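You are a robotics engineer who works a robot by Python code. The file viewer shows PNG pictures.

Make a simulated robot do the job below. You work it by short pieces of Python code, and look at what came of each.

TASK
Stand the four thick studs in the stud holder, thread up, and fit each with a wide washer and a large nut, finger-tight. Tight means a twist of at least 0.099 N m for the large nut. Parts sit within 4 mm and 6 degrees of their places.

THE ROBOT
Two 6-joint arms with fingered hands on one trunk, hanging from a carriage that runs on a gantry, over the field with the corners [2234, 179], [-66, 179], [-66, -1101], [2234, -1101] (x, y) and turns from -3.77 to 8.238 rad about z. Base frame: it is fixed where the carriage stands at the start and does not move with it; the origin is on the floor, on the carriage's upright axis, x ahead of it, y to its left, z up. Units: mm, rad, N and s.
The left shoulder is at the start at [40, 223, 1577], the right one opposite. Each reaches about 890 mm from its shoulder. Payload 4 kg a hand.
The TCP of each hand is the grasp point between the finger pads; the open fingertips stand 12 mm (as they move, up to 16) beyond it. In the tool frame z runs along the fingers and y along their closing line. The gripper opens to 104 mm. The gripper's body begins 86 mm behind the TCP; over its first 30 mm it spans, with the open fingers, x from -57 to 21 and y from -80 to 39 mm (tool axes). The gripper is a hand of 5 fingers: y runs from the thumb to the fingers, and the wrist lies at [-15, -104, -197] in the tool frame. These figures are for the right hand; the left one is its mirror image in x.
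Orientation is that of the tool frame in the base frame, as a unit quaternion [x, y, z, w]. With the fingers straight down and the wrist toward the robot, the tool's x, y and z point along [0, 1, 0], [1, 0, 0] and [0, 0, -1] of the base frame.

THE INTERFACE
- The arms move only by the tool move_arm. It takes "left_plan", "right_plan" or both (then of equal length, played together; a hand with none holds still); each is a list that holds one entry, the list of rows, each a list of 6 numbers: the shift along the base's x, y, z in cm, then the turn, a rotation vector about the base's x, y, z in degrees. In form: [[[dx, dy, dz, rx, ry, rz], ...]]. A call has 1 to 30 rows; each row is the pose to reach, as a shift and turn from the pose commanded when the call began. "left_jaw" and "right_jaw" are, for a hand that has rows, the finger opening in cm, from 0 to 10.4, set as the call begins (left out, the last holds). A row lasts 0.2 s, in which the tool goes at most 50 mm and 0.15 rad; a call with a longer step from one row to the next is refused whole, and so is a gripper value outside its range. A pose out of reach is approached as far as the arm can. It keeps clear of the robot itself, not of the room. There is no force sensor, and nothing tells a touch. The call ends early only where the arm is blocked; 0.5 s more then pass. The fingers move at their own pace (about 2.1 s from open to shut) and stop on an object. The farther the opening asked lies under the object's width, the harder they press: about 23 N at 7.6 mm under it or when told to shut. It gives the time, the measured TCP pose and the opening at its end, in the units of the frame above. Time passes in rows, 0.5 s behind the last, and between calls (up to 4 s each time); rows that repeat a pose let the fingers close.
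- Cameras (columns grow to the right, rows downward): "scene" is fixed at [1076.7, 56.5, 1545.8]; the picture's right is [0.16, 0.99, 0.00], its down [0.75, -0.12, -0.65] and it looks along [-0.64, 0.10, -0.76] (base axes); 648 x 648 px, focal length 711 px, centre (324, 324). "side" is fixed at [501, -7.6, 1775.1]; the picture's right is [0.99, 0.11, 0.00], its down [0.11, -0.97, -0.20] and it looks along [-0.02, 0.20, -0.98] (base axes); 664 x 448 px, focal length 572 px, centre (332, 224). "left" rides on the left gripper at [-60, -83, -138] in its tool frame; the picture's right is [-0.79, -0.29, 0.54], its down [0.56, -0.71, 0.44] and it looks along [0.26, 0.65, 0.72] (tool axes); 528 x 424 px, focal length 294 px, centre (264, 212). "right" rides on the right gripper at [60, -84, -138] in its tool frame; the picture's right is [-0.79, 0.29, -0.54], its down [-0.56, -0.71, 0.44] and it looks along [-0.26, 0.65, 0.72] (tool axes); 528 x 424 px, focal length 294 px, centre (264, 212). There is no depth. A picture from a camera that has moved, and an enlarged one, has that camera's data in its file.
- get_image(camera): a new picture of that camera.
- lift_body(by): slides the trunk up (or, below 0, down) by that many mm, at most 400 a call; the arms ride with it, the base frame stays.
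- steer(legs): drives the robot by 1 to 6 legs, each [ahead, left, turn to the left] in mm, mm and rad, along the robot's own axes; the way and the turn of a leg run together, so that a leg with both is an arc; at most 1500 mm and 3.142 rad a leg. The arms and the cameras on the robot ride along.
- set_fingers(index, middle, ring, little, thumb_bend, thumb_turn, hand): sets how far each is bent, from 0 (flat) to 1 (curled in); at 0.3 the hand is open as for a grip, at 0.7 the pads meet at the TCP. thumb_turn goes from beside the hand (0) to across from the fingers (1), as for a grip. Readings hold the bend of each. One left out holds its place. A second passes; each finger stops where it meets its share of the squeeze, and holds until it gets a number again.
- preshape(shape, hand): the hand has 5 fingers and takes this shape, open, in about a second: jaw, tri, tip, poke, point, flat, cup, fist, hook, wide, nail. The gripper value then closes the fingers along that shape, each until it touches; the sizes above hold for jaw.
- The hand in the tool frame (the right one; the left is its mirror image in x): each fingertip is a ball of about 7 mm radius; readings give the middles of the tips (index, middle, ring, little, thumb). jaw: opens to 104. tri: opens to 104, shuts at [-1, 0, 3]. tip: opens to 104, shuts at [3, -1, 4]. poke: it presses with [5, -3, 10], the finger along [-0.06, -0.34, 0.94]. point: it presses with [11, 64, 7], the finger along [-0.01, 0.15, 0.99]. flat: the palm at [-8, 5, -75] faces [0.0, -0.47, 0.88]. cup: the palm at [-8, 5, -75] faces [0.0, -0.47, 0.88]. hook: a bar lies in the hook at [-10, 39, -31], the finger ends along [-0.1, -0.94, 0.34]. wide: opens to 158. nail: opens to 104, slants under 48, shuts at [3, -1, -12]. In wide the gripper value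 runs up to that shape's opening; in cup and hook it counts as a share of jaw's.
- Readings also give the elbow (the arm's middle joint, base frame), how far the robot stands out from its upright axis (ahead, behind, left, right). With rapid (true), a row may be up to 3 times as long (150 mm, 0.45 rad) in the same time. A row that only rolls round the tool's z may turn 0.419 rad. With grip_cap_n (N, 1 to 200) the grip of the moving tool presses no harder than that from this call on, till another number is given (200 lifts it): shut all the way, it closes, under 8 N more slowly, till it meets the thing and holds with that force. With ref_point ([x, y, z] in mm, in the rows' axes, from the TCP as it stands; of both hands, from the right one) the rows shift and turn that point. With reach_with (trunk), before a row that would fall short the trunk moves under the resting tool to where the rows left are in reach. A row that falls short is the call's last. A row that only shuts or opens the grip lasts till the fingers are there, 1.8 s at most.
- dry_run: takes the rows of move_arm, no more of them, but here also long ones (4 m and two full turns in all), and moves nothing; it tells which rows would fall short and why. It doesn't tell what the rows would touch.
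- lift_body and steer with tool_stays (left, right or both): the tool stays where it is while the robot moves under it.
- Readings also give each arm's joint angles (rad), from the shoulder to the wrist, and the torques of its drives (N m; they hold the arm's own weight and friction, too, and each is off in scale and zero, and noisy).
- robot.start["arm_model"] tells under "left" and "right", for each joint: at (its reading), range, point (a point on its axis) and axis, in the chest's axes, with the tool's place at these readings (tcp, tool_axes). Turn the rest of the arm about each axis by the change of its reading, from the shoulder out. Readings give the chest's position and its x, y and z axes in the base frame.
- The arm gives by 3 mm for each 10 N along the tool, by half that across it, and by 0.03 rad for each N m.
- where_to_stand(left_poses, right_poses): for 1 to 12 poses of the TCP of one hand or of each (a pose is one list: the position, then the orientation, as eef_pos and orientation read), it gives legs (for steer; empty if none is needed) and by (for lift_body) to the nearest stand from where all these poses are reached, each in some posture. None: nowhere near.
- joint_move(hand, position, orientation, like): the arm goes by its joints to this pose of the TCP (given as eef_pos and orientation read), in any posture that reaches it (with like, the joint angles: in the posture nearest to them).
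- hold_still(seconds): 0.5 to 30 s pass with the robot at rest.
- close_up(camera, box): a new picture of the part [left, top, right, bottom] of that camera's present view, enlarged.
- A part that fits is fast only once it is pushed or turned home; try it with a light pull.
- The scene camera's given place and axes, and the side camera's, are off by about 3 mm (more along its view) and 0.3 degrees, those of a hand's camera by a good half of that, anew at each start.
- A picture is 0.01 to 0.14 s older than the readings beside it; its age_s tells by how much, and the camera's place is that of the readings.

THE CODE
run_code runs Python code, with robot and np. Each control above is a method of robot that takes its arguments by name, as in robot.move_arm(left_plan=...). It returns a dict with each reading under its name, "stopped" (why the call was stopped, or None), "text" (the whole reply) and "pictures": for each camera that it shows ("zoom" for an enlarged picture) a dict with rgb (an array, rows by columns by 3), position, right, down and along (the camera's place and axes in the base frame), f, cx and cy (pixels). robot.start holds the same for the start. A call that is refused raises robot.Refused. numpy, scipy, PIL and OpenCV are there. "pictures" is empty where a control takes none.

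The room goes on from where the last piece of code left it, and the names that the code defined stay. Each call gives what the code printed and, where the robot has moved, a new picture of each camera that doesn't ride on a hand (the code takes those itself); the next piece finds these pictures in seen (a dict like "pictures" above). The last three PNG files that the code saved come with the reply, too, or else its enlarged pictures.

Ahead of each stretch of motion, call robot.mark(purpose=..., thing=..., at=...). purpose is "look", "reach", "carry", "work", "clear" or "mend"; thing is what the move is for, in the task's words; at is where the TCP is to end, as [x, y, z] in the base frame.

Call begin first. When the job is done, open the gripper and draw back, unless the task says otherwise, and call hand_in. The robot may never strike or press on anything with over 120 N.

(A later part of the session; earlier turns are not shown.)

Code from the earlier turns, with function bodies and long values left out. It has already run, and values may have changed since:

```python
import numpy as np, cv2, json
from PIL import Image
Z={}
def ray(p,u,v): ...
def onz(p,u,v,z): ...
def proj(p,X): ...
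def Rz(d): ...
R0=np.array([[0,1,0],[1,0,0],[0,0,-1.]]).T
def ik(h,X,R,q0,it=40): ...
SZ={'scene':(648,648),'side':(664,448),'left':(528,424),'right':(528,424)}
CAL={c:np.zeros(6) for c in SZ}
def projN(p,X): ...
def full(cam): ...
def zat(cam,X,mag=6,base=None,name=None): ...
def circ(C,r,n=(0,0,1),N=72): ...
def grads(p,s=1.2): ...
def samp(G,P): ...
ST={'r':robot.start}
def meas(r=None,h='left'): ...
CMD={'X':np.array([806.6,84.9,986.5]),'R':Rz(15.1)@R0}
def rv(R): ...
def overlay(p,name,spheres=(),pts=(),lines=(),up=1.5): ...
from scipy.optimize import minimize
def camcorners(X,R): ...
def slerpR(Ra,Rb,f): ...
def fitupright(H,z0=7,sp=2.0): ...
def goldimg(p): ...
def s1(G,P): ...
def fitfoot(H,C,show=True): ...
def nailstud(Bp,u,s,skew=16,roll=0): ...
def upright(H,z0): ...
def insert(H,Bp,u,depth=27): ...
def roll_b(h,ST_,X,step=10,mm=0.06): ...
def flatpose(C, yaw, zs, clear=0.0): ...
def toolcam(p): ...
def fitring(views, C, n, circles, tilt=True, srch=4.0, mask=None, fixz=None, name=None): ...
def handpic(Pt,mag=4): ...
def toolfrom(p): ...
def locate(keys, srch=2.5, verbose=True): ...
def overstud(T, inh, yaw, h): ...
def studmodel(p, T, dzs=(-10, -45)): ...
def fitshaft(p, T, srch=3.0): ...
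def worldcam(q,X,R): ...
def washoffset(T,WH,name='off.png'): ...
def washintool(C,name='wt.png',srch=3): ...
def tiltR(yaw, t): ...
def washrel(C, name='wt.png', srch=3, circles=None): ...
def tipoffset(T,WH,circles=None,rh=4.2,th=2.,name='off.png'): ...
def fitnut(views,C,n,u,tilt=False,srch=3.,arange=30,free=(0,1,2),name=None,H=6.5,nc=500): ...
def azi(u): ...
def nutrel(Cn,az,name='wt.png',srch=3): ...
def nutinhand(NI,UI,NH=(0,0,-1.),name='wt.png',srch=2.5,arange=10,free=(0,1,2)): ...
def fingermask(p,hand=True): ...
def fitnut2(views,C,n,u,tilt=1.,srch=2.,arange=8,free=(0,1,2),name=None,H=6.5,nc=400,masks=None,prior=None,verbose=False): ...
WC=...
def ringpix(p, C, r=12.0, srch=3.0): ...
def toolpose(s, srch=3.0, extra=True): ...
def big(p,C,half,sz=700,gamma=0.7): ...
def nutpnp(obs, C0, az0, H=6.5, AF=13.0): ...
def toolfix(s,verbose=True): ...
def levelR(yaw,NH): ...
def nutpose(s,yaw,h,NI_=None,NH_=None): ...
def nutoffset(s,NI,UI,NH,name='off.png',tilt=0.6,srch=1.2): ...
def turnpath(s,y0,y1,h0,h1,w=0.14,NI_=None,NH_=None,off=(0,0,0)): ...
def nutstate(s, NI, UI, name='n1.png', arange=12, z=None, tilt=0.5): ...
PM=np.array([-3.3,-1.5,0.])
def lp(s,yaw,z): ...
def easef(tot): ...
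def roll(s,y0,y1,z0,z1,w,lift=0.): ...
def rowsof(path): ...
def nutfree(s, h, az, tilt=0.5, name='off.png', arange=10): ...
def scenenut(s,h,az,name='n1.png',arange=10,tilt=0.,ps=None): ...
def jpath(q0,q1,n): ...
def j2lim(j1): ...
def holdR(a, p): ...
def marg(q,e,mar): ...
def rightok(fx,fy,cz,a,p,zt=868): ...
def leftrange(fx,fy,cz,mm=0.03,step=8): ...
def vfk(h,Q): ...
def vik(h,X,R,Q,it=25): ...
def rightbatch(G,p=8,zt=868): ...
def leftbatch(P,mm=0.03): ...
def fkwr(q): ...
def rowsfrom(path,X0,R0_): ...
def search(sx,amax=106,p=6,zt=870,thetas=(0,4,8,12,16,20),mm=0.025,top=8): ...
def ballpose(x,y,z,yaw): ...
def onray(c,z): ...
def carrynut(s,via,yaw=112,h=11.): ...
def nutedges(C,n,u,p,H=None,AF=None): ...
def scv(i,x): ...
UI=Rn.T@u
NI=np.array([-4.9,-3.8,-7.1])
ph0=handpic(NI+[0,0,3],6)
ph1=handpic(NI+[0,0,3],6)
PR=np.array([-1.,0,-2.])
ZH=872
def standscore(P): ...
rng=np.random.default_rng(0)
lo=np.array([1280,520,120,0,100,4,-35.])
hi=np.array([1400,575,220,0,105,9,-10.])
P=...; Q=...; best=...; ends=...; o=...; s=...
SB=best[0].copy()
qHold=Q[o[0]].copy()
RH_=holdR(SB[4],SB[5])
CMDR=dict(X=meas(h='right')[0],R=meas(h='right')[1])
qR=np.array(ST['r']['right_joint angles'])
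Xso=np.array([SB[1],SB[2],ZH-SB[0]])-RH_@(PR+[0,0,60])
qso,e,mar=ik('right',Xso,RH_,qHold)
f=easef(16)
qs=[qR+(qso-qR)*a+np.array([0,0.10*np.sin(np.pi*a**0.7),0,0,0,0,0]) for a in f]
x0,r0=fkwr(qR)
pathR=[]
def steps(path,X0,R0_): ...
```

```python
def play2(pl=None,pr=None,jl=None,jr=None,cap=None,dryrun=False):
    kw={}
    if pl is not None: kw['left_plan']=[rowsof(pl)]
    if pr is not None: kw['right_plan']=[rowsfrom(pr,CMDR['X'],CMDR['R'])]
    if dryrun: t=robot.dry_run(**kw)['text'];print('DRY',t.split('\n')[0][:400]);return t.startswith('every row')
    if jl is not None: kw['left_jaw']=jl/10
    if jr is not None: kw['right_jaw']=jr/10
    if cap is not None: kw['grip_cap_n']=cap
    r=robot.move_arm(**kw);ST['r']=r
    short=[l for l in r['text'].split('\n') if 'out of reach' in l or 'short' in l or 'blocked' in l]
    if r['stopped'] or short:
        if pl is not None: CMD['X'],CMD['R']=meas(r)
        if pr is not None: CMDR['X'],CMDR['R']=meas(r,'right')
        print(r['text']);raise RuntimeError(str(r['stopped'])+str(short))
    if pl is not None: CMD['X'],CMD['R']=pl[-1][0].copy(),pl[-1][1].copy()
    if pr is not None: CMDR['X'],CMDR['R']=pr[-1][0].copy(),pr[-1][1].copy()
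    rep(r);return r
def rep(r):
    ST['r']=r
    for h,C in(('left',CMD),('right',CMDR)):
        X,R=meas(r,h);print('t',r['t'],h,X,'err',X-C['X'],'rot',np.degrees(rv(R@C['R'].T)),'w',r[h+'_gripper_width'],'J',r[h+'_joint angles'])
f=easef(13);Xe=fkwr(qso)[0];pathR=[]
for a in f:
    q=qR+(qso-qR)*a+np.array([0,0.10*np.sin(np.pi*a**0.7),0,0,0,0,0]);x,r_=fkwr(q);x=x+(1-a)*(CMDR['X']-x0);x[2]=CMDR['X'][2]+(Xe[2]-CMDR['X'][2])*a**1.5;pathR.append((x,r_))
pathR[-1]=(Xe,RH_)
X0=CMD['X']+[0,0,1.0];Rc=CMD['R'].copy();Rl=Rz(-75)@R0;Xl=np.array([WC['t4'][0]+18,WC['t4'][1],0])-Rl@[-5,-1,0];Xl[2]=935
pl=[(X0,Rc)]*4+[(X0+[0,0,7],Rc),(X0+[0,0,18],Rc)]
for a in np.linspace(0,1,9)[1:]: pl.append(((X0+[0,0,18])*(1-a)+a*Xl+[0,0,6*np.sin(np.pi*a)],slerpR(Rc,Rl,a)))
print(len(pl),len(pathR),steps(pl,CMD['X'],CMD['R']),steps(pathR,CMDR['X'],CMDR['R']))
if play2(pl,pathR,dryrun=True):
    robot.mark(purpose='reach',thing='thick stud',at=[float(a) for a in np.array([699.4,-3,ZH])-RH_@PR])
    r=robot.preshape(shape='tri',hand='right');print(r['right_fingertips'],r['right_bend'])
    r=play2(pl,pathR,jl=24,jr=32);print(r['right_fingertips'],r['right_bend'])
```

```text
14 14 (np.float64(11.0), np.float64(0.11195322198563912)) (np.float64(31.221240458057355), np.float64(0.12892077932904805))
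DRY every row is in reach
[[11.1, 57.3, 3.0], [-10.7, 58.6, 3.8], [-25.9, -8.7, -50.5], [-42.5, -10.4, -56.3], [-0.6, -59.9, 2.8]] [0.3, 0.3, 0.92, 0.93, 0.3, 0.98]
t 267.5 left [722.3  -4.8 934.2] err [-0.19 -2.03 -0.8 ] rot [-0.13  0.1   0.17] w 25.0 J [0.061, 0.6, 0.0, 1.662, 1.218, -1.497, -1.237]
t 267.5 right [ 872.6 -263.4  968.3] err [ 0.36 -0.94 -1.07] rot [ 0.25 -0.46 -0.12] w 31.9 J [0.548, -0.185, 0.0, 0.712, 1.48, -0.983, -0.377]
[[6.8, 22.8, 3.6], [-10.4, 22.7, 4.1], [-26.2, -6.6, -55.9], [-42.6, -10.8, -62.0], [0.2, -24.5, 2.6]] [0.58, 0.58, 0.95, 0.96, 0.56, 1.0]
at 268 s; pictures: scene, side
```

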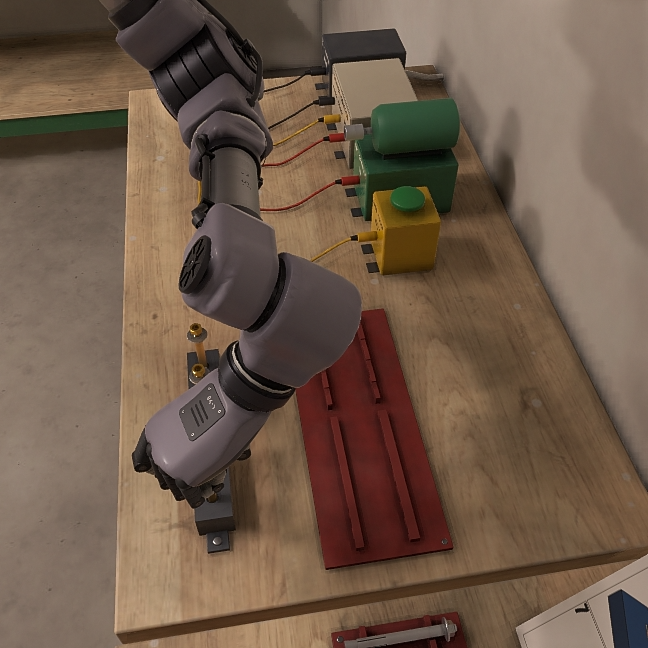

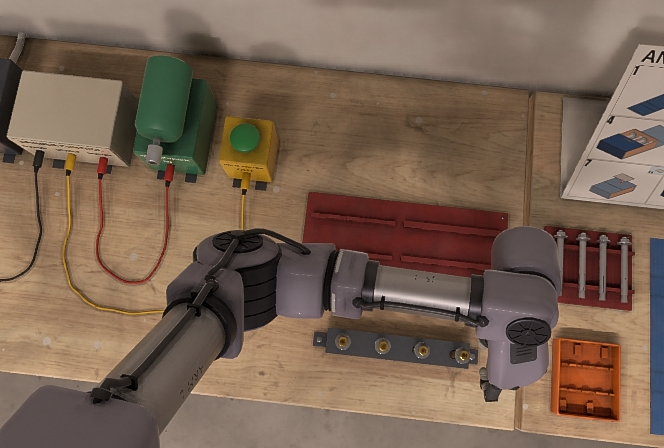

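```python
def chest(r):
    c=r['chest position'];a=r['chest axes'];return np.array([c[0],c[1],np.arctan2(a[0][1],a[0][0]),c[2]])
r=robot.lift_body(by=float(SB[0]-1431.4),tool_stays='left');print(r['stopped'],r['text'].split('\n')[0]);ST['r']=r
s0=chest(r);d=Rz(-np.degrees(s0[2]))@np.array([WC['t4'][0]-SB[1]-s0[0],WC['t4'][1]-SB[2]-s0[1],0]);print(s0,d,meas(r,'right')[0],meas(r)[0])
if not r['stopped']:
    r=robot.steer(legs=[[float(d[0]),float(d[1]),0.]],tool_stays='left');ST['r']=r;print(r['text'])
    st=chest(r);print(st)
```

```text
None t: 269.4
[ 308.  -369.4    0.  1343.8] [-160.02  206.42    0.  ] [ 872.2 -262.4  880.9] [722.4  -4.5 934.4]
t: 275.2
left_eef_pos: [722.5, -1.8, 933.7]
left_orientation: [0.991, 0.132, -0.002, 0.0]
left_gripper_width: 25.0
left_shape: nail
left_bend: [0.71, 0.93, 0.95, 0.96, 0.5, 1.0]
left_fingertips: [[-7.8, 19.1, -12.3], [9.8, -3.9, -48.3], [25.7, -6.6, -56.4], [42.1, -9.7, -61.4], [-0.2, -20.4, -12.6]]
left_joint angles: [0.579, -0.026, 0.0, 1.389, 0.607, -1.74, -1.122]
left_joint torques: [17.8, -0.29, 0.67, 6.88, -0.02, 0.29, 0.13]
left_elbow: [399.7, 51.4, 1073.6]
right_eef_pos: [710.7, -56.1, 882.0]
right_orientation: [0.469, 0.589, 0.414, -0.511]
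right_gripper_width: 31.9
right_shape: tri
right_bend: [0.58, 0.58, 0.95, 0.96, 0.56, 1.0]
right_fingertips: [[6.8, 22.8, 3.6], [-10.4, 22.7, 4.1], [-26.2, -6.6, -55.9], [-42.6, -10.8, -62.0], [0.2, -24.5, 2.6]]
right_joint angles: [0.546, -0.185, 0.0, 0.714, 1.478, -0.984, -0.375]
right_joint torques: [16.33, -3.66, 0.67, 7.47, 0.84, -0.4, 0.0]
right_elbow: [387.2, -319.4, 1071.9]
trunk travel left (down, up): [-517.0, 283.0]
robot x, y, heading: [146.6, -162.2, 0.008]
stands out: [642.0, 94.0, 314.0, 288.0]
chest position: [146.9, -162.6, 1344.6]
chest axes: [[1.0, 0.0049, -0.0003], [-0.0049, 1.0, 0.0], [0.0003, 0.0, 1.0]]
[ 146.9 -162.6    0.  1344.6]
at 275 s; pictures: scene, side
```

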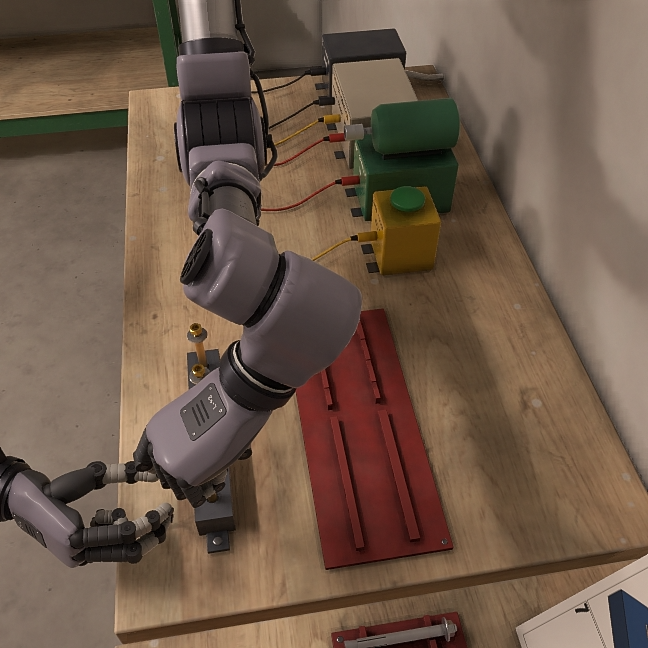

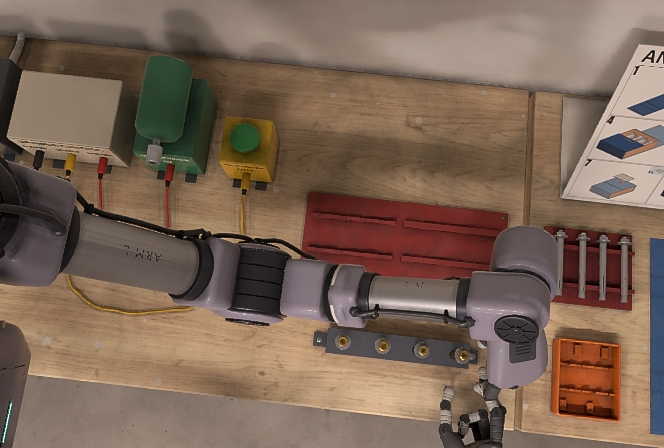

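```python
print(CAL.keys(),SZ)
if 'right' not in CAL: CAL['right']=np.zeros(6)
SZ.setdefault('right',(528,424))
pr=full('right');Image.fromarray(pr['rgb']).save('f_right.png')
XR,RR=meas(h='right');print(XR,RR)
ps=zat('scene',XR+RR@[-10,0,-25],4);pd=zat('side',XR+RR@[-10,0,-25],5)
sp=[(XR+RR@np.array(t),7) for t in ST['r']['right_fingertips']]
overlay(ps,'s_r.png',spheres=sp);overlay(pd,'d_r.png',spheres=sp)
```

```text
dict_keys(['scene', 'side', 'left', 'right']) {'scene': (648, 648), 'side': (664, 448), 'left': (528, 424), 'right': (528, 424)}
[710.7 -56.1 882. ] [[-0.04  0.98 -0.21]
 [ 0.13  0.22  0.97]
 [ 0.99  0.01 -0.13]]
at 275 s; pictures: f_right.png, s_r.png, d_r.png
```

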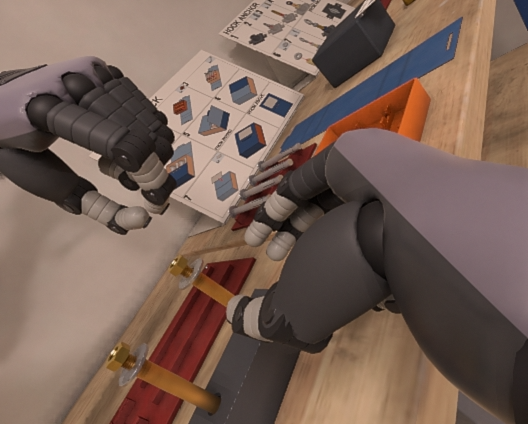

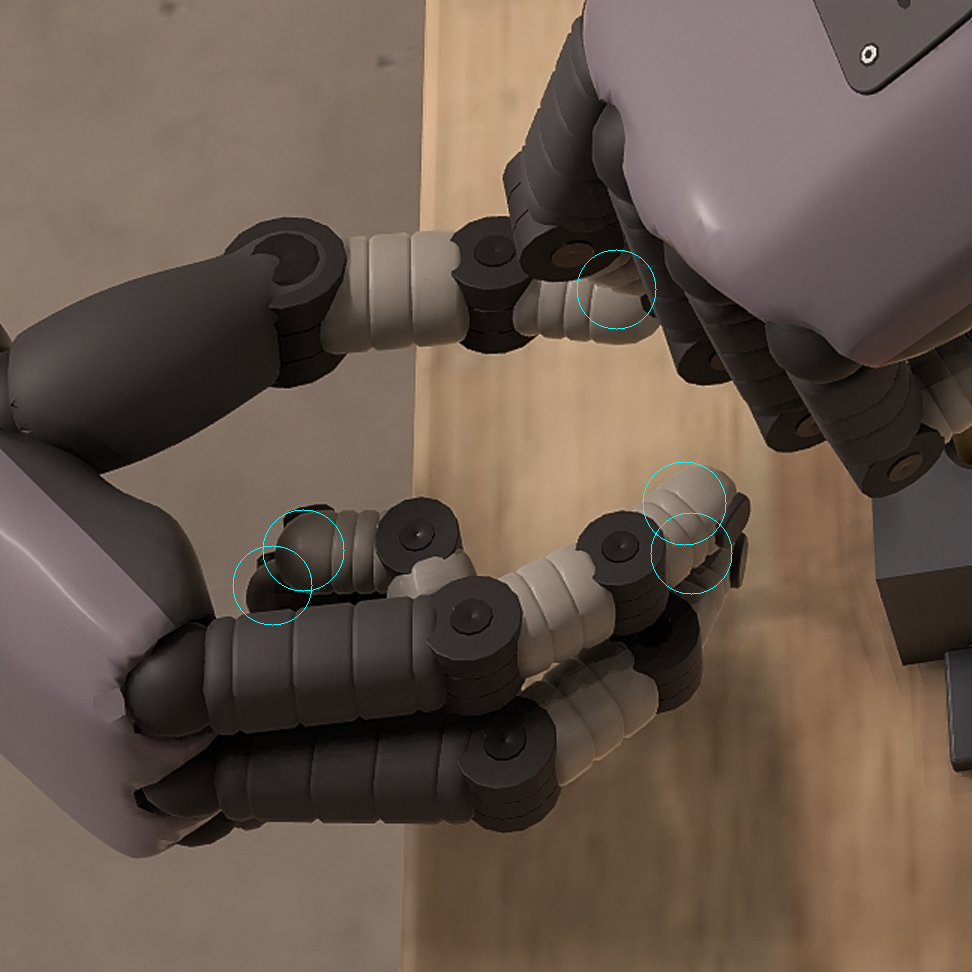

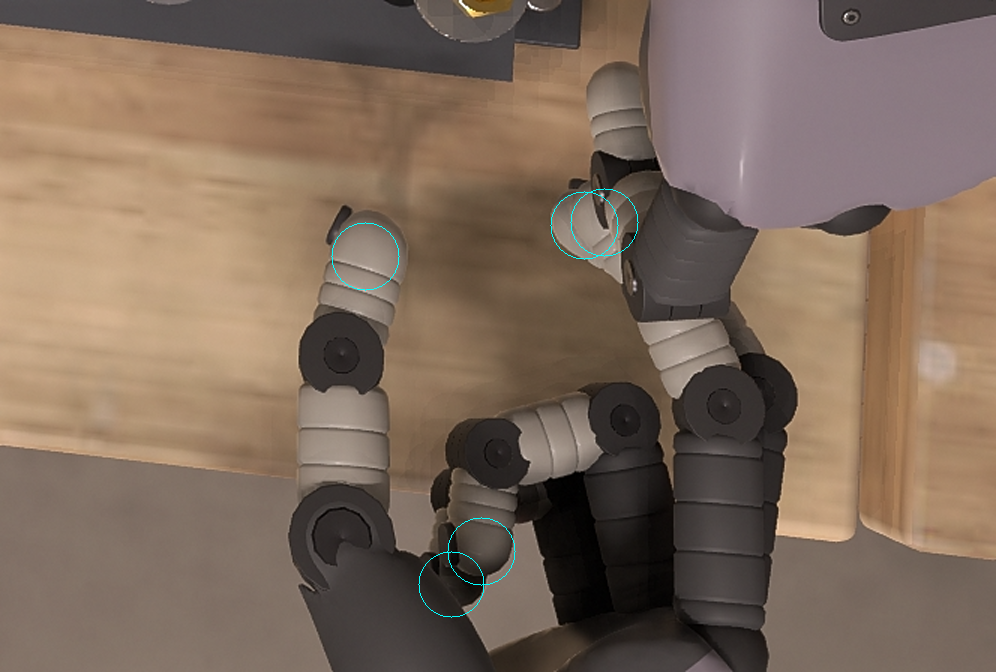

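```python
r=robot.preshape(shape='poke',hand='left');ST['r']=r;print(r['left_fingertips'],r['left_bend'],r['left_gripper_width'])
CMD['X'],CMD['R']=meas()[0]*0.5+CMD['X']*0.5,CMD['R'];CMDR['X'],CMDR['R']=meas(h='right')[0]+[-0.3,0.5,0.5],Rz(0.1)@RH_
PR=np.array([-1.,-0.5,1.])
def holdpose(s,back=0.): return np.array([WC[s][0]-0.5,WC[s][1]-1.0,ZH+1])-RH_@(PR+[0,0,back]),RH_
Xe=holdpose('t4')[0];pr=[(CMDR['X']+(Xe-CMDR['X'])*a,RH_) for a in(0.14,0.38,0.62,0.82,0.94,1.0)]
if play2(None,pr,dryrun=True): r=play2(None,pr)
```

```text
[[-5.7, 5.4, 5.3], [10.2, -2.9, -41.7], [25.6, -7.0, -51.9], [41.8, -10.3, -55.9], [-9.7, 0.2, -37.7]] [0.68, 0.9, 0.93, 0.92, 1.0, 0.96] 0.0
DRY every row is in reach
t 278.5 left [721.2  -1.7 934.5] err [-1.49  0.54  0.  ] rot [-0.03  0.23  0.17] w 0.0 J [0.579, -0.026, 0.0, 1.391, 0.607, -1.74, -1.122]
t 278.5 right [700.5  -4.2 871.8] err [ 0.93  0.63 -2.33] rot [ 0.14 -0.46 -0.01] w 31.9 J [0.642, -0.25, 0.0, 0.466, 1.569, -0.909, -0.56]
at 279 s; pictures: scene, side
```

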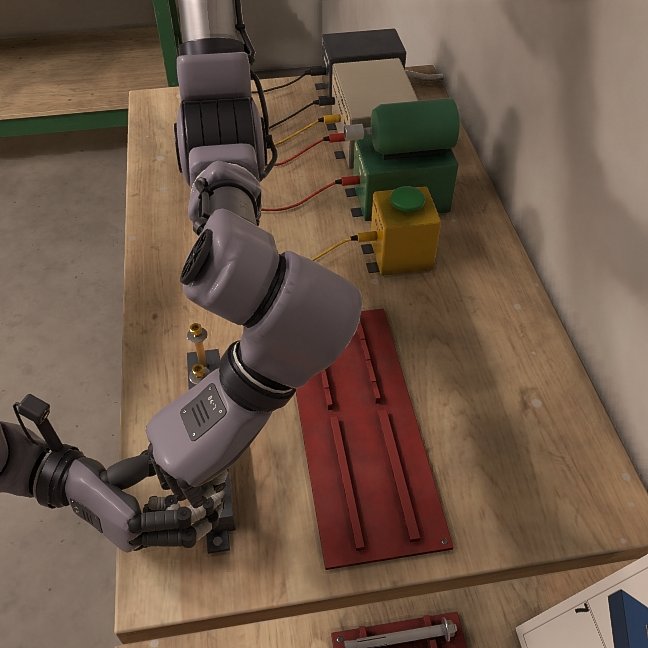

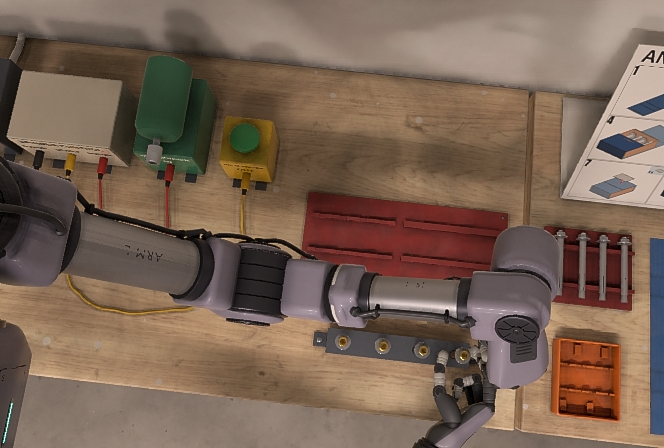

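```python
pr_=full('right');Image.fromarray(pr_['rgb']).save('f_right.png')
XR,RR=meas(h='right');S4=np.array([699.4,-3,ZH]);print(RR.T@(S4-XR))
ps=zat('scene',S4+[0,-15,0],5);pd=zat('side',S4+[0,-15,0],6)
sp=[(XR+RR@np.array(t),7) for t in np.array(ST['r']['right_fingertips'])[[0,1,4]]]
overlay(ps,'s_r.png',spheres=sp,up=1.2);overlay(pd,'d_r.png',spheres=sp+[(S4,5)],up=1.4)
```

```text
[ 0.39 -0.81  1.37]
at 279 s; pictures: f_right.png, s_r.png, d_r.png
```

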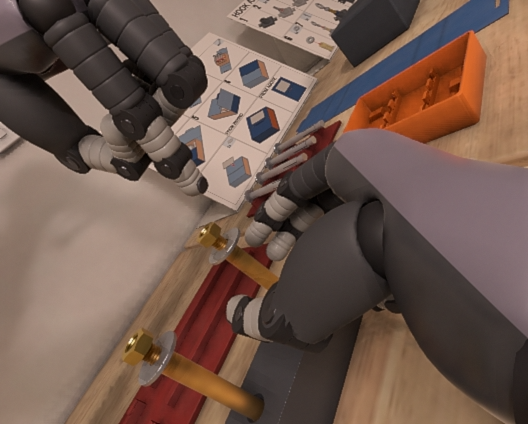

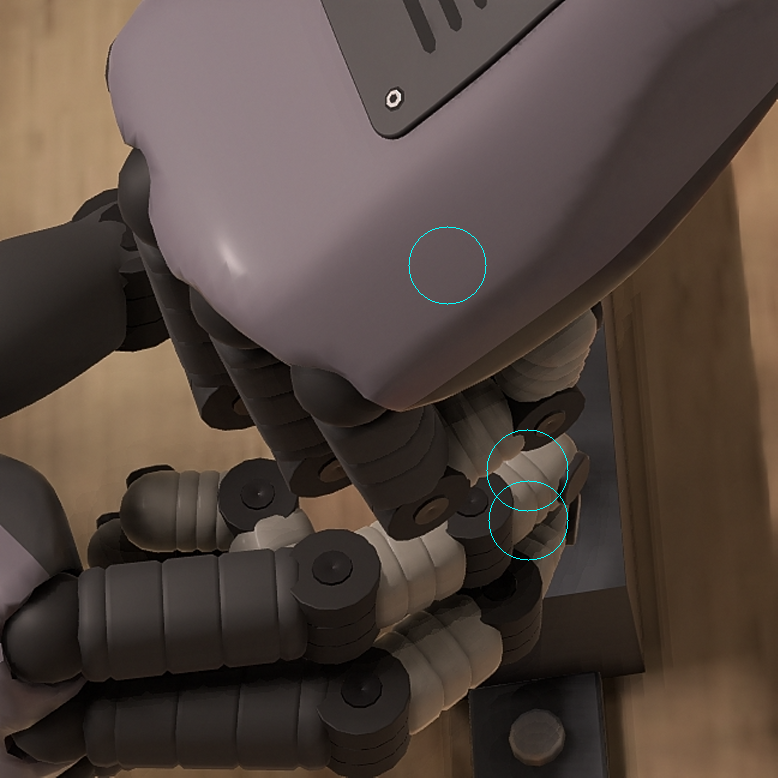

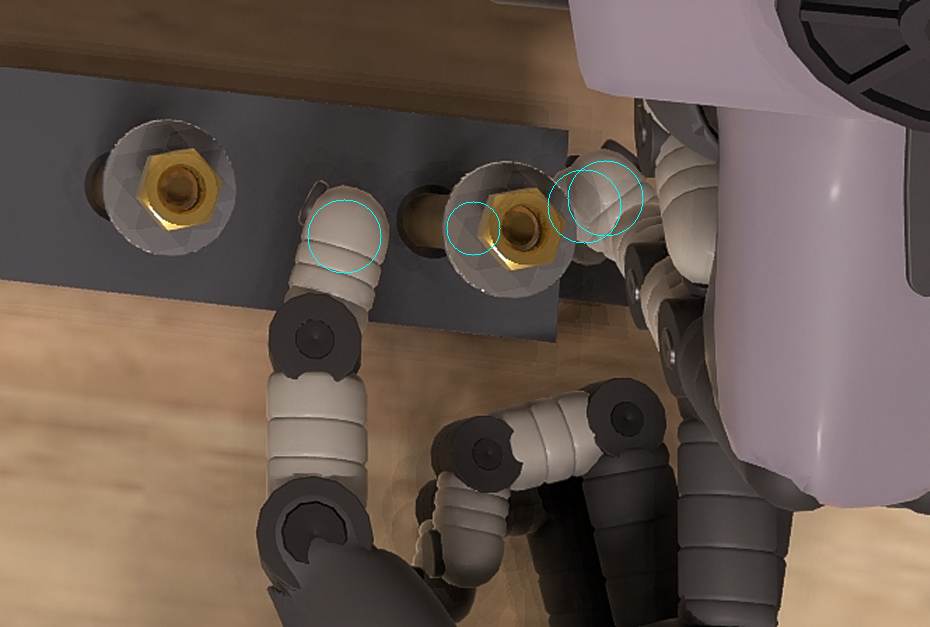

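```python
PB=np.array([-5.2,5.4,5.3]);YO=-75
def orb(s,phi,rho,z,yaw=None):
    R=Rz(YO if yaw is None else yaw)@R0;a=np.radians(phi);return np.array([WC[s][0]+rho*np.cos(a),WC[s][1]+rho*np.sin(a),z])-R@PB,R
Xe,Re=orb('t4',0,20,908);X0=CMD['X'].copy()
pl=[(X0+(Xe-X0)*np.array([min(1,1.5*a),min(1,1.5*a),a]),Re) for a in(0.15,0.4,0.65,0.85,1,1)]
pr=[(CMDR['X']+[0.1,-0.7,0],RH_)]*6
if play2(pl,pr,dryrun=True):
    robot.mark(purpose='reach',thing='large nut',at=[float(a) for a in Xe])
    r=play2(pl,pr,jr=0,cap=200);print(r['right_fingertips'],r['right_bend'],r['left_fingertips'])
```

```text
DRY every row is in reach
t 280.2 left [722.4   4.6 912.5] err [-0.63  1.14 -0.8 ] rot [-0.03  0.23  0.17] w 0.0 J [0.567, -0.012, 0.0, 1.342, 0.616, -1.693, -1.159]
t 280.2 right [700.5  -4.7 871.4] err [ 0.83  0.83 -2.73] rot [ 0.14 -0.46 -0.01] w 5.8 J [0.653, -0.248, 0.0, 0.45, 1.578, -0.913, -0.571]
[[6.1, 7.3, 4.0], [-9.7, 8.0, 4.1], [-26.6, -7.2, -56.7], [-41.8, -10.0, -63.2], [0.2, -13.0, 3.1]] [0.7, 0.7, 0.96, 0.97, 0.66, 1.0] [[-5.1, -0.2, 3.4], [9.6, -3.7, -46.6], [25.7, -6.8, -54.8], [42.1, -10.0, -61.7], [-5.3, -3.3, -40.8]]
at 280 s; pictures: scene, side
```

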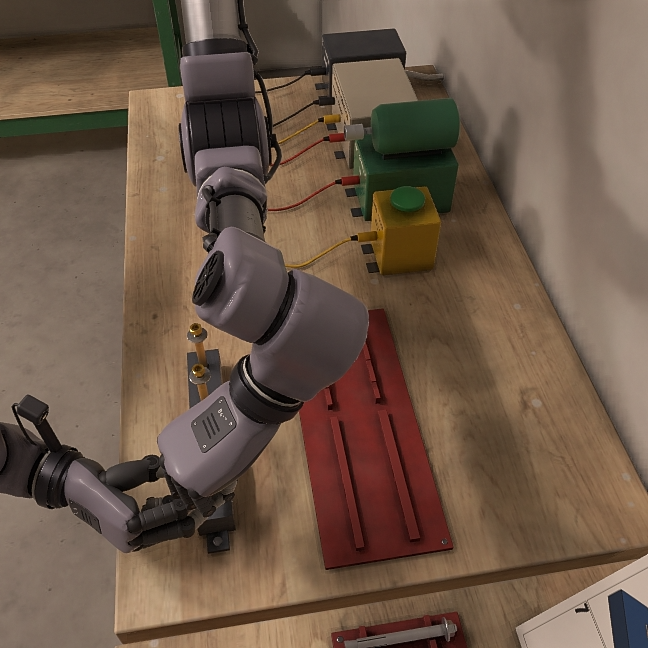

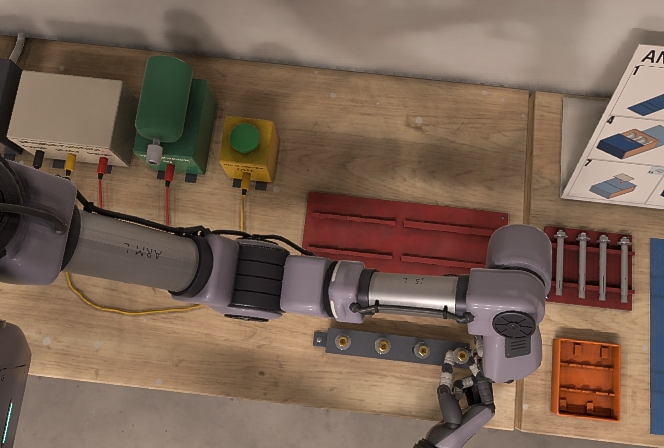

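```python
Xp,Rp=toolfrom(full('left'));ph=handpic(PB+[0,0,0],3.5);overlay(ph,'hp.png',spheres=[(PB,7)],up=1.5)
pr_=zat('right',WC['t4']+[4,0,4],5);overlay(pr_,'rp.png',spheres=[(Xp+Rp@PB,7)],pts=list(circ(WC['t4'],12,N=36)),up=1.5)
pd=zat('side',WC['t4']+[5,-8,0],6);overlay(pd,'d_r.png',spheres=[(Xp+Rp@PB,7)],pts=list(circ(WC['t4'],12,N=36)),up=1.4)
print(Xp+Rp@PB-WC['t4'])
```

```text
[18.11  1.74 10.42]
at 280 s; pictures: hp.png, rp.png, d_r.png
```

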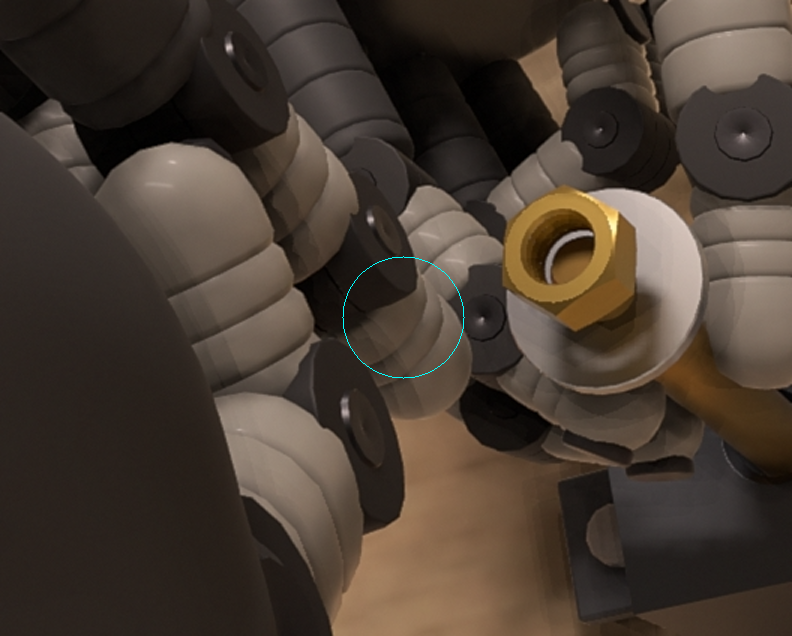

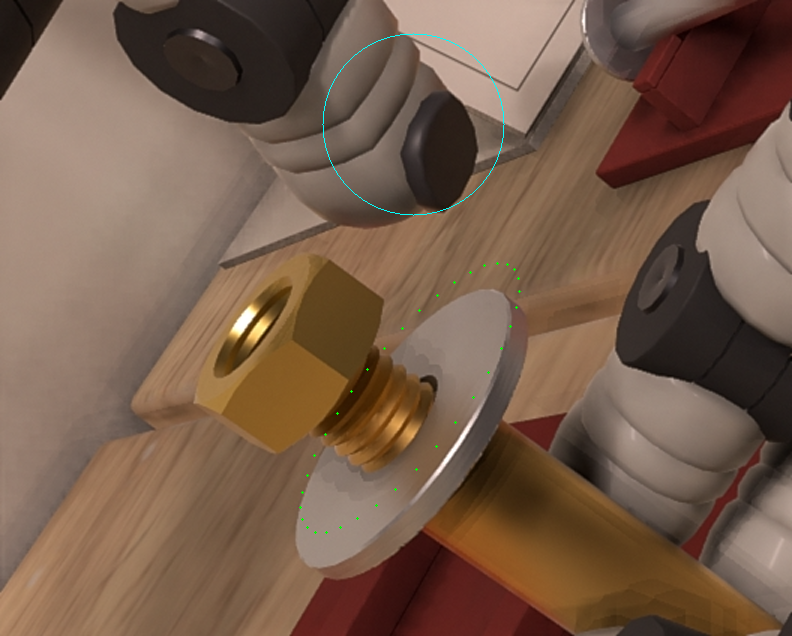

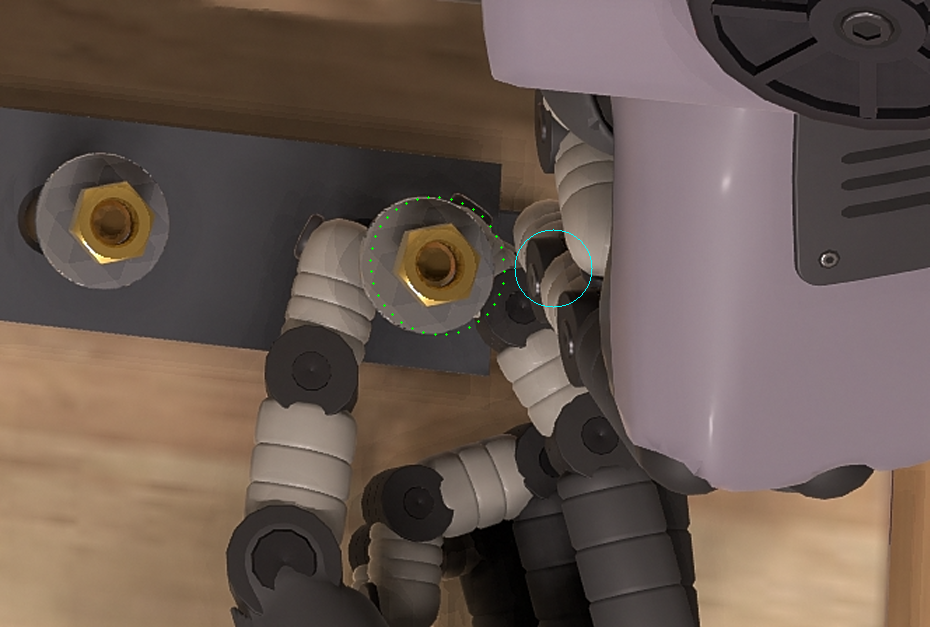

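```python
PB=np.array([-4.8,-0.3,3.4])
def gauge(s,h,az=0,arange=30,name='g.png',hs=1.5):
    # the nut's height over its washer and its flats, from the right hand's camera
    base=full('right');p=zat('right',WC[s]+[0,0,3],5,base);uv,sc,P=ringpix(p,WC[s],srch=4.5)
    o,d=ray(p,*uv);Wc=o+d*((WC[s]-o)@d);gx,gy=grads(p,1.3);m=fingermask(p)
    gi=goldimg(p);g=((gi>0.42)&(cv2.GaussianBlur(p['rgb'][...,1].astype(float)/(p['rgb'][...,0]+1.),(0,0),1)>0.5)).astype(np.uint8);g=cv2.dilate(g,np.ones((7,7),np.uint8))[...,None]
    gx=gx*g;gy=gy*g;side=np.cross(d,[0,0,1.]);side/=np.linalg.norm(side)
    def sc_(x):
        a=np.radians(x[1]);Q,Tn=nutedges(Wc+[0,0,x[0]]+side*x[2],np.array([0,0,1.]),np.array([np.cos(a),np.sin(a),0]),p);U=projN(p,Q);t=projN(p,Q+0.1*Tn)-U;t/=np.linalg.norm(t,axis=1)[:,None]+1e-9
        return np.tanh(np.linalg.norm(samp(gx,U)*t[:,1:2]-samp(gy,U)*t[:,0:1],axis=-1)/0.05).sum()/110
    c=sorted([np.array([hh,aa,ss]) for hh in np.arange(max(6.2,h-hs),h+hs+.01,0.3) for aa in np.arange(az-arange,az+arange,4.) for ss in(-0.4,0,0.4)],key=lambda x:-sc_(x))[:4]
    b=min([minimize(lambda x:-sc_(x),x,method='Nelder-Mead',options=dict(initial_simplex=np.vstack([x,x+np.diag([0.15,2,0.15])]),xatol=0.02)) for x in c],key=lambda r:r.fun);x=b.x
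    a=np.radians(x[1]);q=big(p,Wc+[0,0,3],17,560);im=q['show'].copy()
    for U in projN(q,np.vstack([nutedges(Wc+[0,0,x[0]]+side*x[2],np.array([0,0,1.]),np.array([np.cos(a),np.sin(a),0]),q)[0],circ(Wc,12,N=48)])): cv2.circle(im,(int(round(U[0])),int(round(U[1]))),1,(0,255,0),-1)
    if name: Image.fromarray(im).save(name)
    print('gauge',s,'height %.2f az %.1f side %.2f sc %.2f ring %.2f'%(x[0],x[1]%60,x[2],-b.fun,sc));return x[0],x[1]%60,im
def leftsees(s):
    # where the left camera sees the washer, in the frame of the commanded pose
    base=full('left');Xp,Rp=toolfrom(base);p=worldcam(toolcam(zat('left',WC[s],4,base)),CMD['X']+[0,0,(Xp[2]+meas()[0][2])/2-CMD['X'][2]],Rp)
    uv,sc,P=ringpix(p,WC[s],srch=5);W=onz(p,*uv,WC[s][2]);print('left sees washer off',(W-WC[s])[:2],'sc %.2f'%sc,'z err %.1f'%((Xp[2]+meas()[0][2])/2-CMD['X'][2]));return (W-WC[s])[:2]
def sidesees(s):
    p=zat('side',WC[s],6);uv,sc,P=ringpix(p,WC[s],srch=3.5);W=onz(p,*uv,WC[s][2]);print('side sees washer off',(W-WC[s])[:2],'sc %.2f'%sc);return (W-WC[s])[:2]
h,az,_=gauge('t4',12.8,47)
a=leftsees('t4');b=sidesees('t4')
```

```text
gauge t4 height 13.43 az 47.8 side -0.64 sc 0.74 ring 0.51
left sees washer off [-0.24 -1.19] sc 0.76 z err -0.5
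side sees washer off [-1.86 -0.16] sc 0.73
at 280 s; pictures: g.png
```

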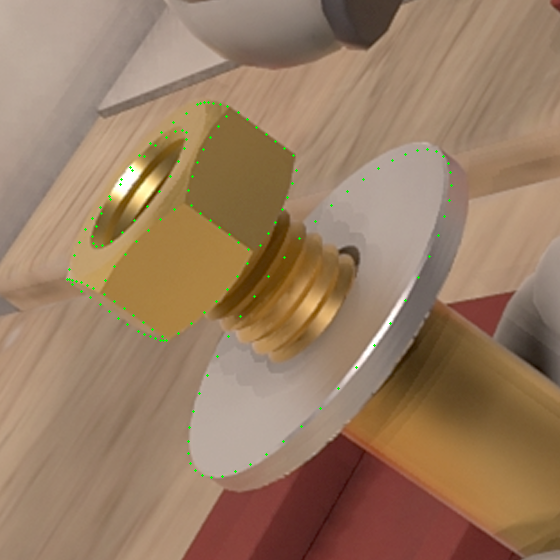

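```python
OC=np.array([0.4,0.4,0])
def orbit(s,p0,p1,z0,z1,rho=10.3,rin=None,step=20.,zmin=906.3):
    n=int(round((p0-p1)/step));out=[]
    for k in range(1,n+1):
        a=k/n;rr=rho if rin is None else rho+(rin-rho)*max(0,1-k/3)
        X,R=orb(s,p0+(p1-p0)*a,rr,max(zmin,z0+(z1-z0)*a));out.append((X+OC,R))
    return out
pl=orbit('t4',40,-360,909.8,907.8,rin=17);pl[0]=(orb('t4',5,16,909.8)[0]+OC,pl[0][1]);pl[1]=(orb('t4',-5,12.5,909.7)[0]+OC,pl[1][1])
pr=[(CMDR['X']+[1.2,0.1,0],RH_)]*len(pl)
print(np.round([x-CMD['X'] for x,_ in pl[:4]],1).tolist())
robot.mark(purpose='work',thing='large nut',at=[float(a) for a in pl[-1][0]])
if play2(pl,pr,dryrun=True): r=play2(pl,pr);print(r['left_fingertips'][0],r['right_fingertips'])
```

```text
[[-2.6, -3.8, -0.1], [-6.1, -6.3, -0.2], [-8.8, -8.7, -0.4], [-10.6, -11.8, -0.5]]
DRY every row is in reach
t 284.7 left [714.6   0.7 911.2] err [-0.21  2.45  0.  ] rot [-0.01  0.11  0.17] w 0.0 J [0.545, -0.021, 0.0, 1.375, 0.607, -1.698, -1.154]
t 284.7 right [701.7  -5.9 872.8] err [ 0.83 -0.47 -1.33] rot [-0.03 -0.42  0.04] w 2.8 J [0.651, -0.246, 0.0, 0.457, 1.574, -0.913, -0.564]
[-5.0, -3.9, 2.0] [[6.3, 5.7, 2.7], [-9.9, 7.3, 3.7], [-26.2, -3.9, -66.7], [-42.6, -6.9, -70.2], [-0.2, -12.4, 3.3]]
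at 285 s; pictures: scene, side
```

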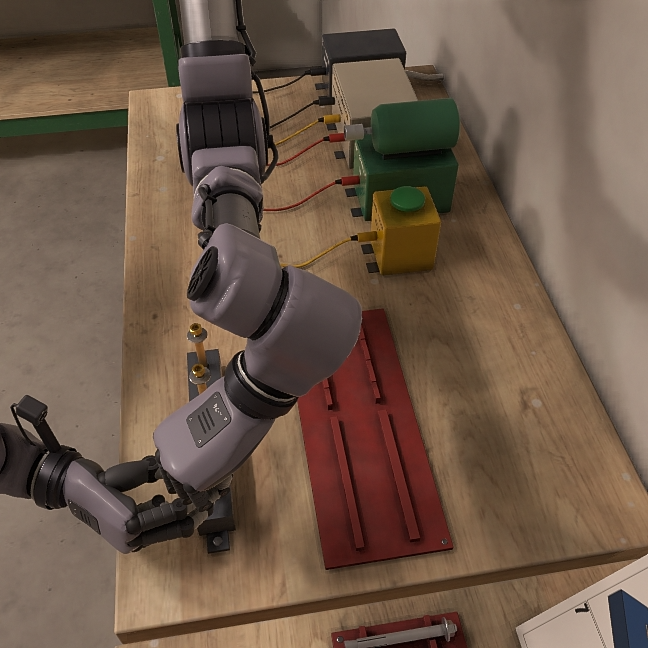

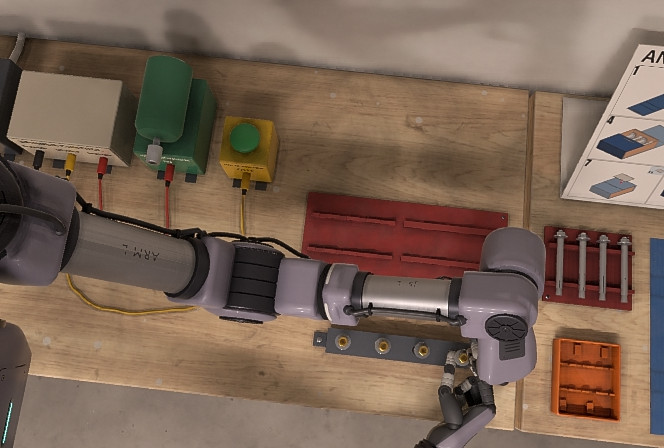

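```python
h,az,_=gauge('t4',11.8,30,hs=2.0)
b=sidesees('t4');zat('side',WC['t4'],6,name='d_r')
```

```text
gauge t4 height 12.78 az 40.2 side -0.52 sc 0.75 ring 0.55
side sees washer off [ 0.65 -3.08] sc 0.72
at 285 s; pictures: g.png, d_r.png
```

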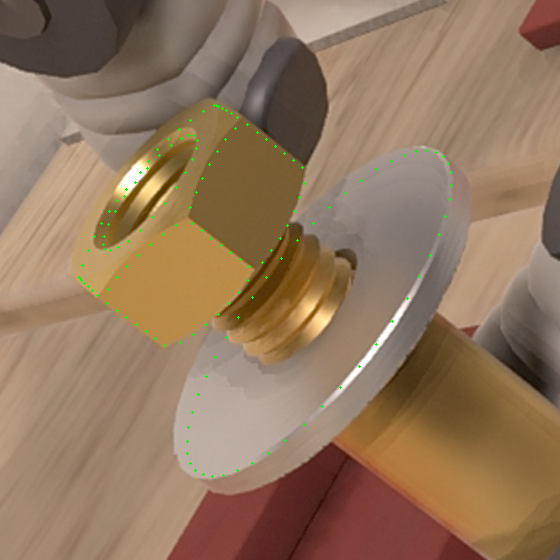

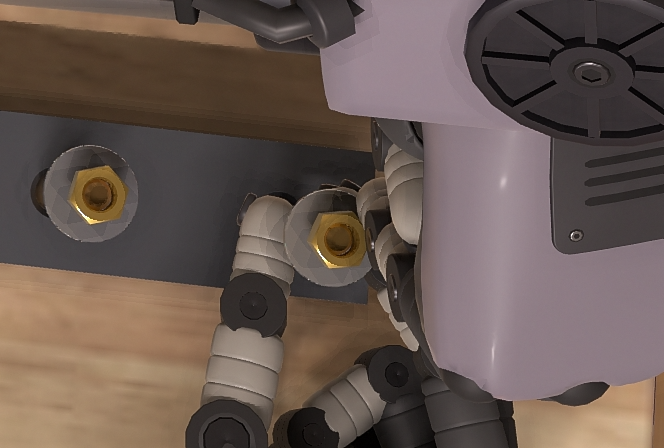

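```python
OC=np.array([0.6,-0.8,0])
pl=orbit('t4',0,-180,908.6,908.2)
r=play2(pl,None);print(r['left_fingertips'][0],r['right_fingertips'])
```

```text
t 287.0 left [692.9  -2.6 912.2] err [-1.51  0.35  0.6 ] rot [0.1  0.13 0.06] w 0.0 J [0.476, -0.028, 0.0, 1.485, 0.604, -1.737, -1.127]
t 287.0 right [702.8  -4.8 873.7] err [ 1.93  0.63 -0.43] rot [-0.03 -0.42  0.04] w 2.8 J [0.654, -0.248, 0.0, 0.456, 1.574, -0.911, -0.564]
[-5.1, -1.4, 2.2] [[5.7, 7.7, 3.2], [-9.9, 7.3, 3.7], [-26.2, -3.9, -66.7], [-42.6, -6.9, -70.2], [0.0, -12.0, 1.6]]
at 287 s; pictures: scene, side
```

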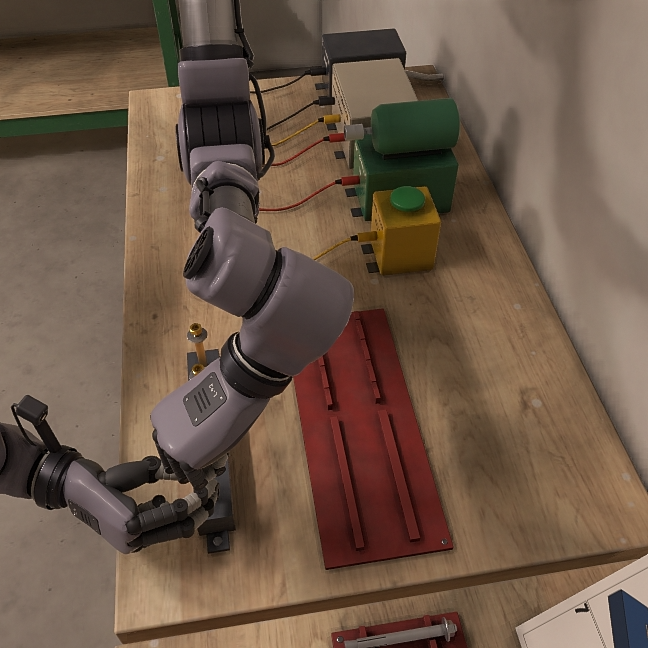

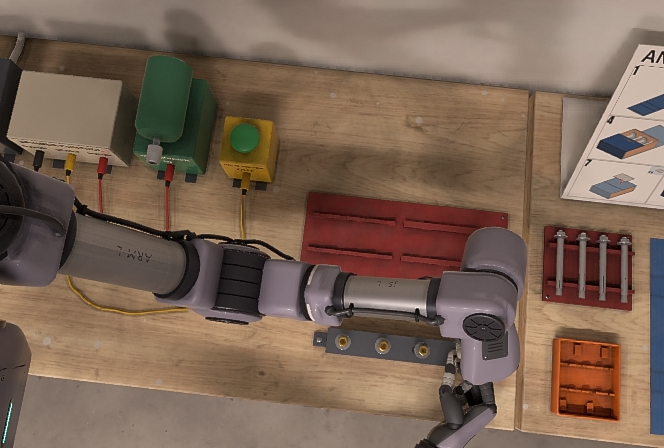

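```python
h,az,_=gauge('t4',12.,30,hs=1.3)
b=sidesees('t4');zat('side',WC['t4'],6,name='d_r')
Xp,Rp=toolfrom(full('left'));print('ball',Xp+Rp@np.array(ST['r']['left_fingertips'][0])-WC['t4'])
```

```text
gauge t4 height 12.21 az 18.9 side -0.58 sc 0.64 ring 0.54
side sees washer off [-2.3  -1.13] sc 0.32
ball [-12.79   1.59  11.43]
at 287 s; pictures: g.png, d_r.png
```

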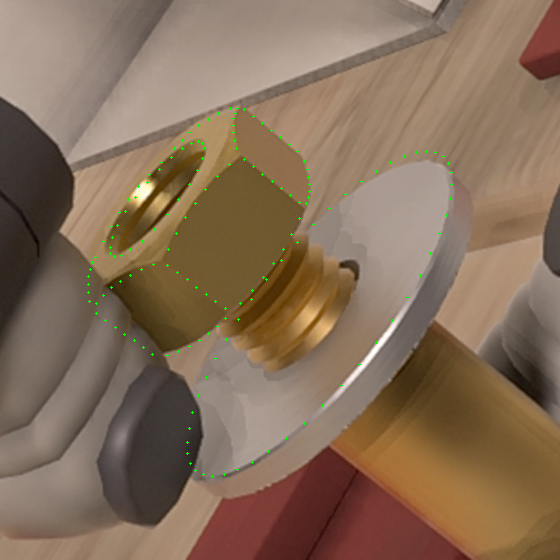

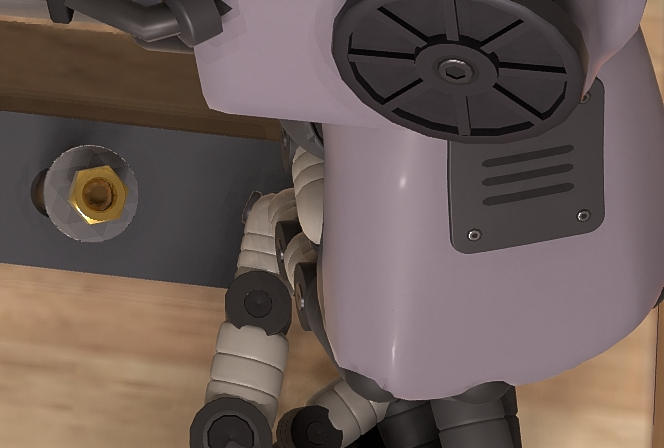

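```python
OC=np.array([0.8,-0.6,0])
pl=orbit('t4',-180,-720,908.0,906.2,rho=9.9,zmin=906.0)
r=play2(pl,None);print(r['left_fingertips'][0],r['right_fingertips'])
```

```text
t 292.9 left [716.4  -0.2 909.8] err [1.59 2.55 0.2 ] rot [0.11 0.01 0.06] w 0.0 J [0.546, -0.023, 0.0, 1.37, 0.604, -1.695, -1.155]
t 292.9 right [700.9  -4.8 872.9] err [ 0.03  0.63 -1.23] rot [ 0.13 -0.34  0.1 ] w 4.2 J [0.649, -0.246, 0.0, 0.459, 1.573, -0.915, -0.564]
[-5.1, -1.0, 2.8] [[6.0, 5.2, 2.7], [-9.9, 7.3, 3.7], [-26.2, -3.9, -66.7], [-42.6, -6.9, -70.2], [0.3, -10.7, 1.8]]
at 293 s; pictures: scene, side
```

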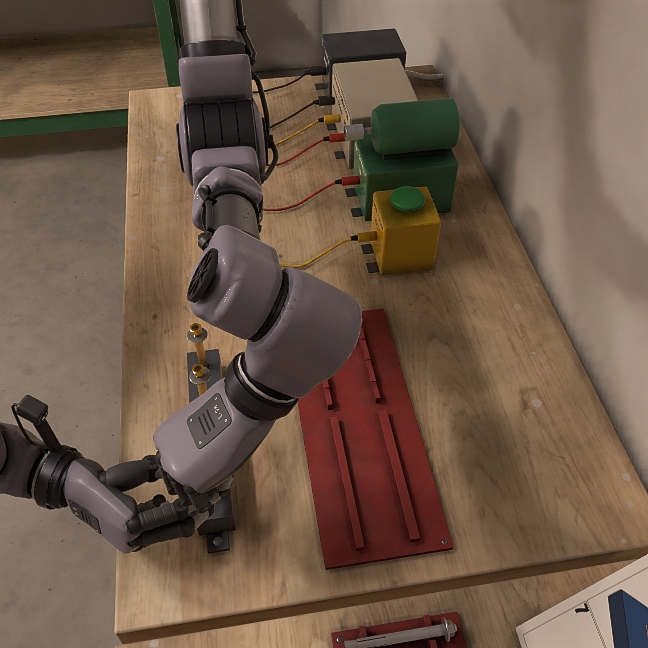

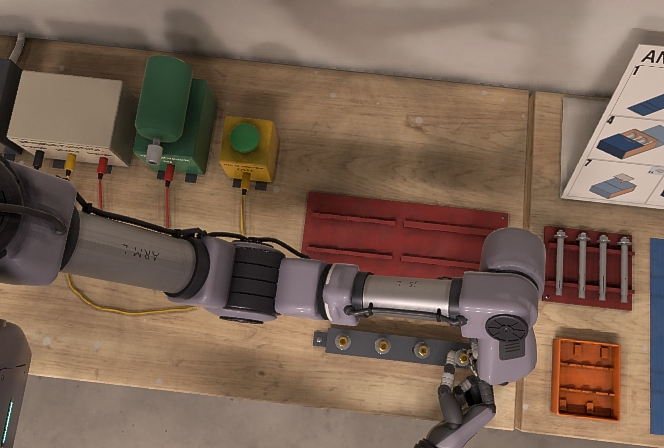

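```python
h,az,_=gauge('t4',10.3,30,hs=1.6)
b=sidesees('t4')
Xp,Rp=toolfrom(full('left'));print('ball',Xp+Rp@np.array(ST['r']['left_fingertips'][0])-WC['t4'])
```

```text
gauge t4 height 12.06 az 32.6 side -0.12 sc 0.80 ring 0.62
side sees washer off [ 0.59 -3.2 ] sc 0.75
ball [10.34  4.5   9.42]
at 293 s; pictures: g.png
```

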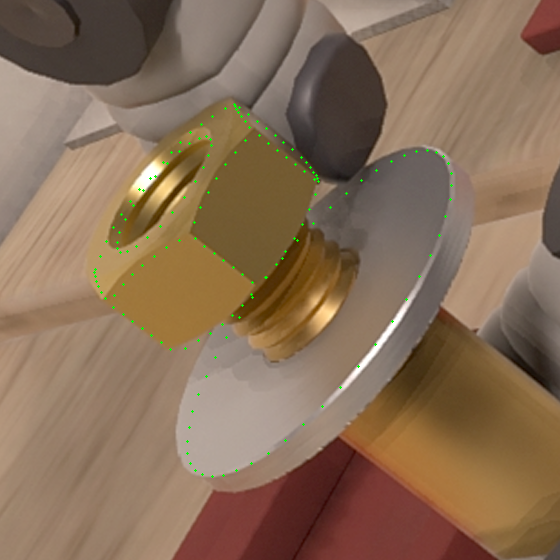

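```python
base=full('right');p=zat('right',WC['t4']+[0,-3,4],6,base);Z['r4a']=p
uv,sc,P=ringpix(p,WC['t4'],srch=4.5);o,d=ray(p,*uv);Wc=o+d*((WC['t4']+[0.6,-3.2,0]-o)@d)
def upright(p,C,half,sz=700,gamma=0.8):
    # picture turned so that the world's up is up
    k=p['f']/((np.array(C)-p['position'])@p['along']);uv=proj(p,C);up=proj(p,np.array(C)+[0,0,1.])-uv;up/=np.linalg.norm(up);s=sz/2/(half*k)
    A=s*np.array([[-up[1],up[0]],[-up[0],-up[1]]]);M=np.c_[A,np.array([sz/2,sz/2])-A@uv]
    return (255*(cv2.warpAffine(p['rgb'],M,(sz,sz),flags=cv2.INTER_CUBIC)/255.)**gamma).astype(np.uint8)
Image.fromarray(upright(p,Wc+[0,0,3],15,800)).save('u.png')
p3=zat('right',WC['t3']+[0,0,4],4.5,base);Image.fromarray(upright(p3,WC['t3']+[0,0,3],15,600)).save('u3.png')
Image.fromarray(zat('right',[699,-3,875],2.5,base)['rgb']).save('u2.png')
```

```text
at 293 s; pictures: u.png, u3.png, u2.png
```

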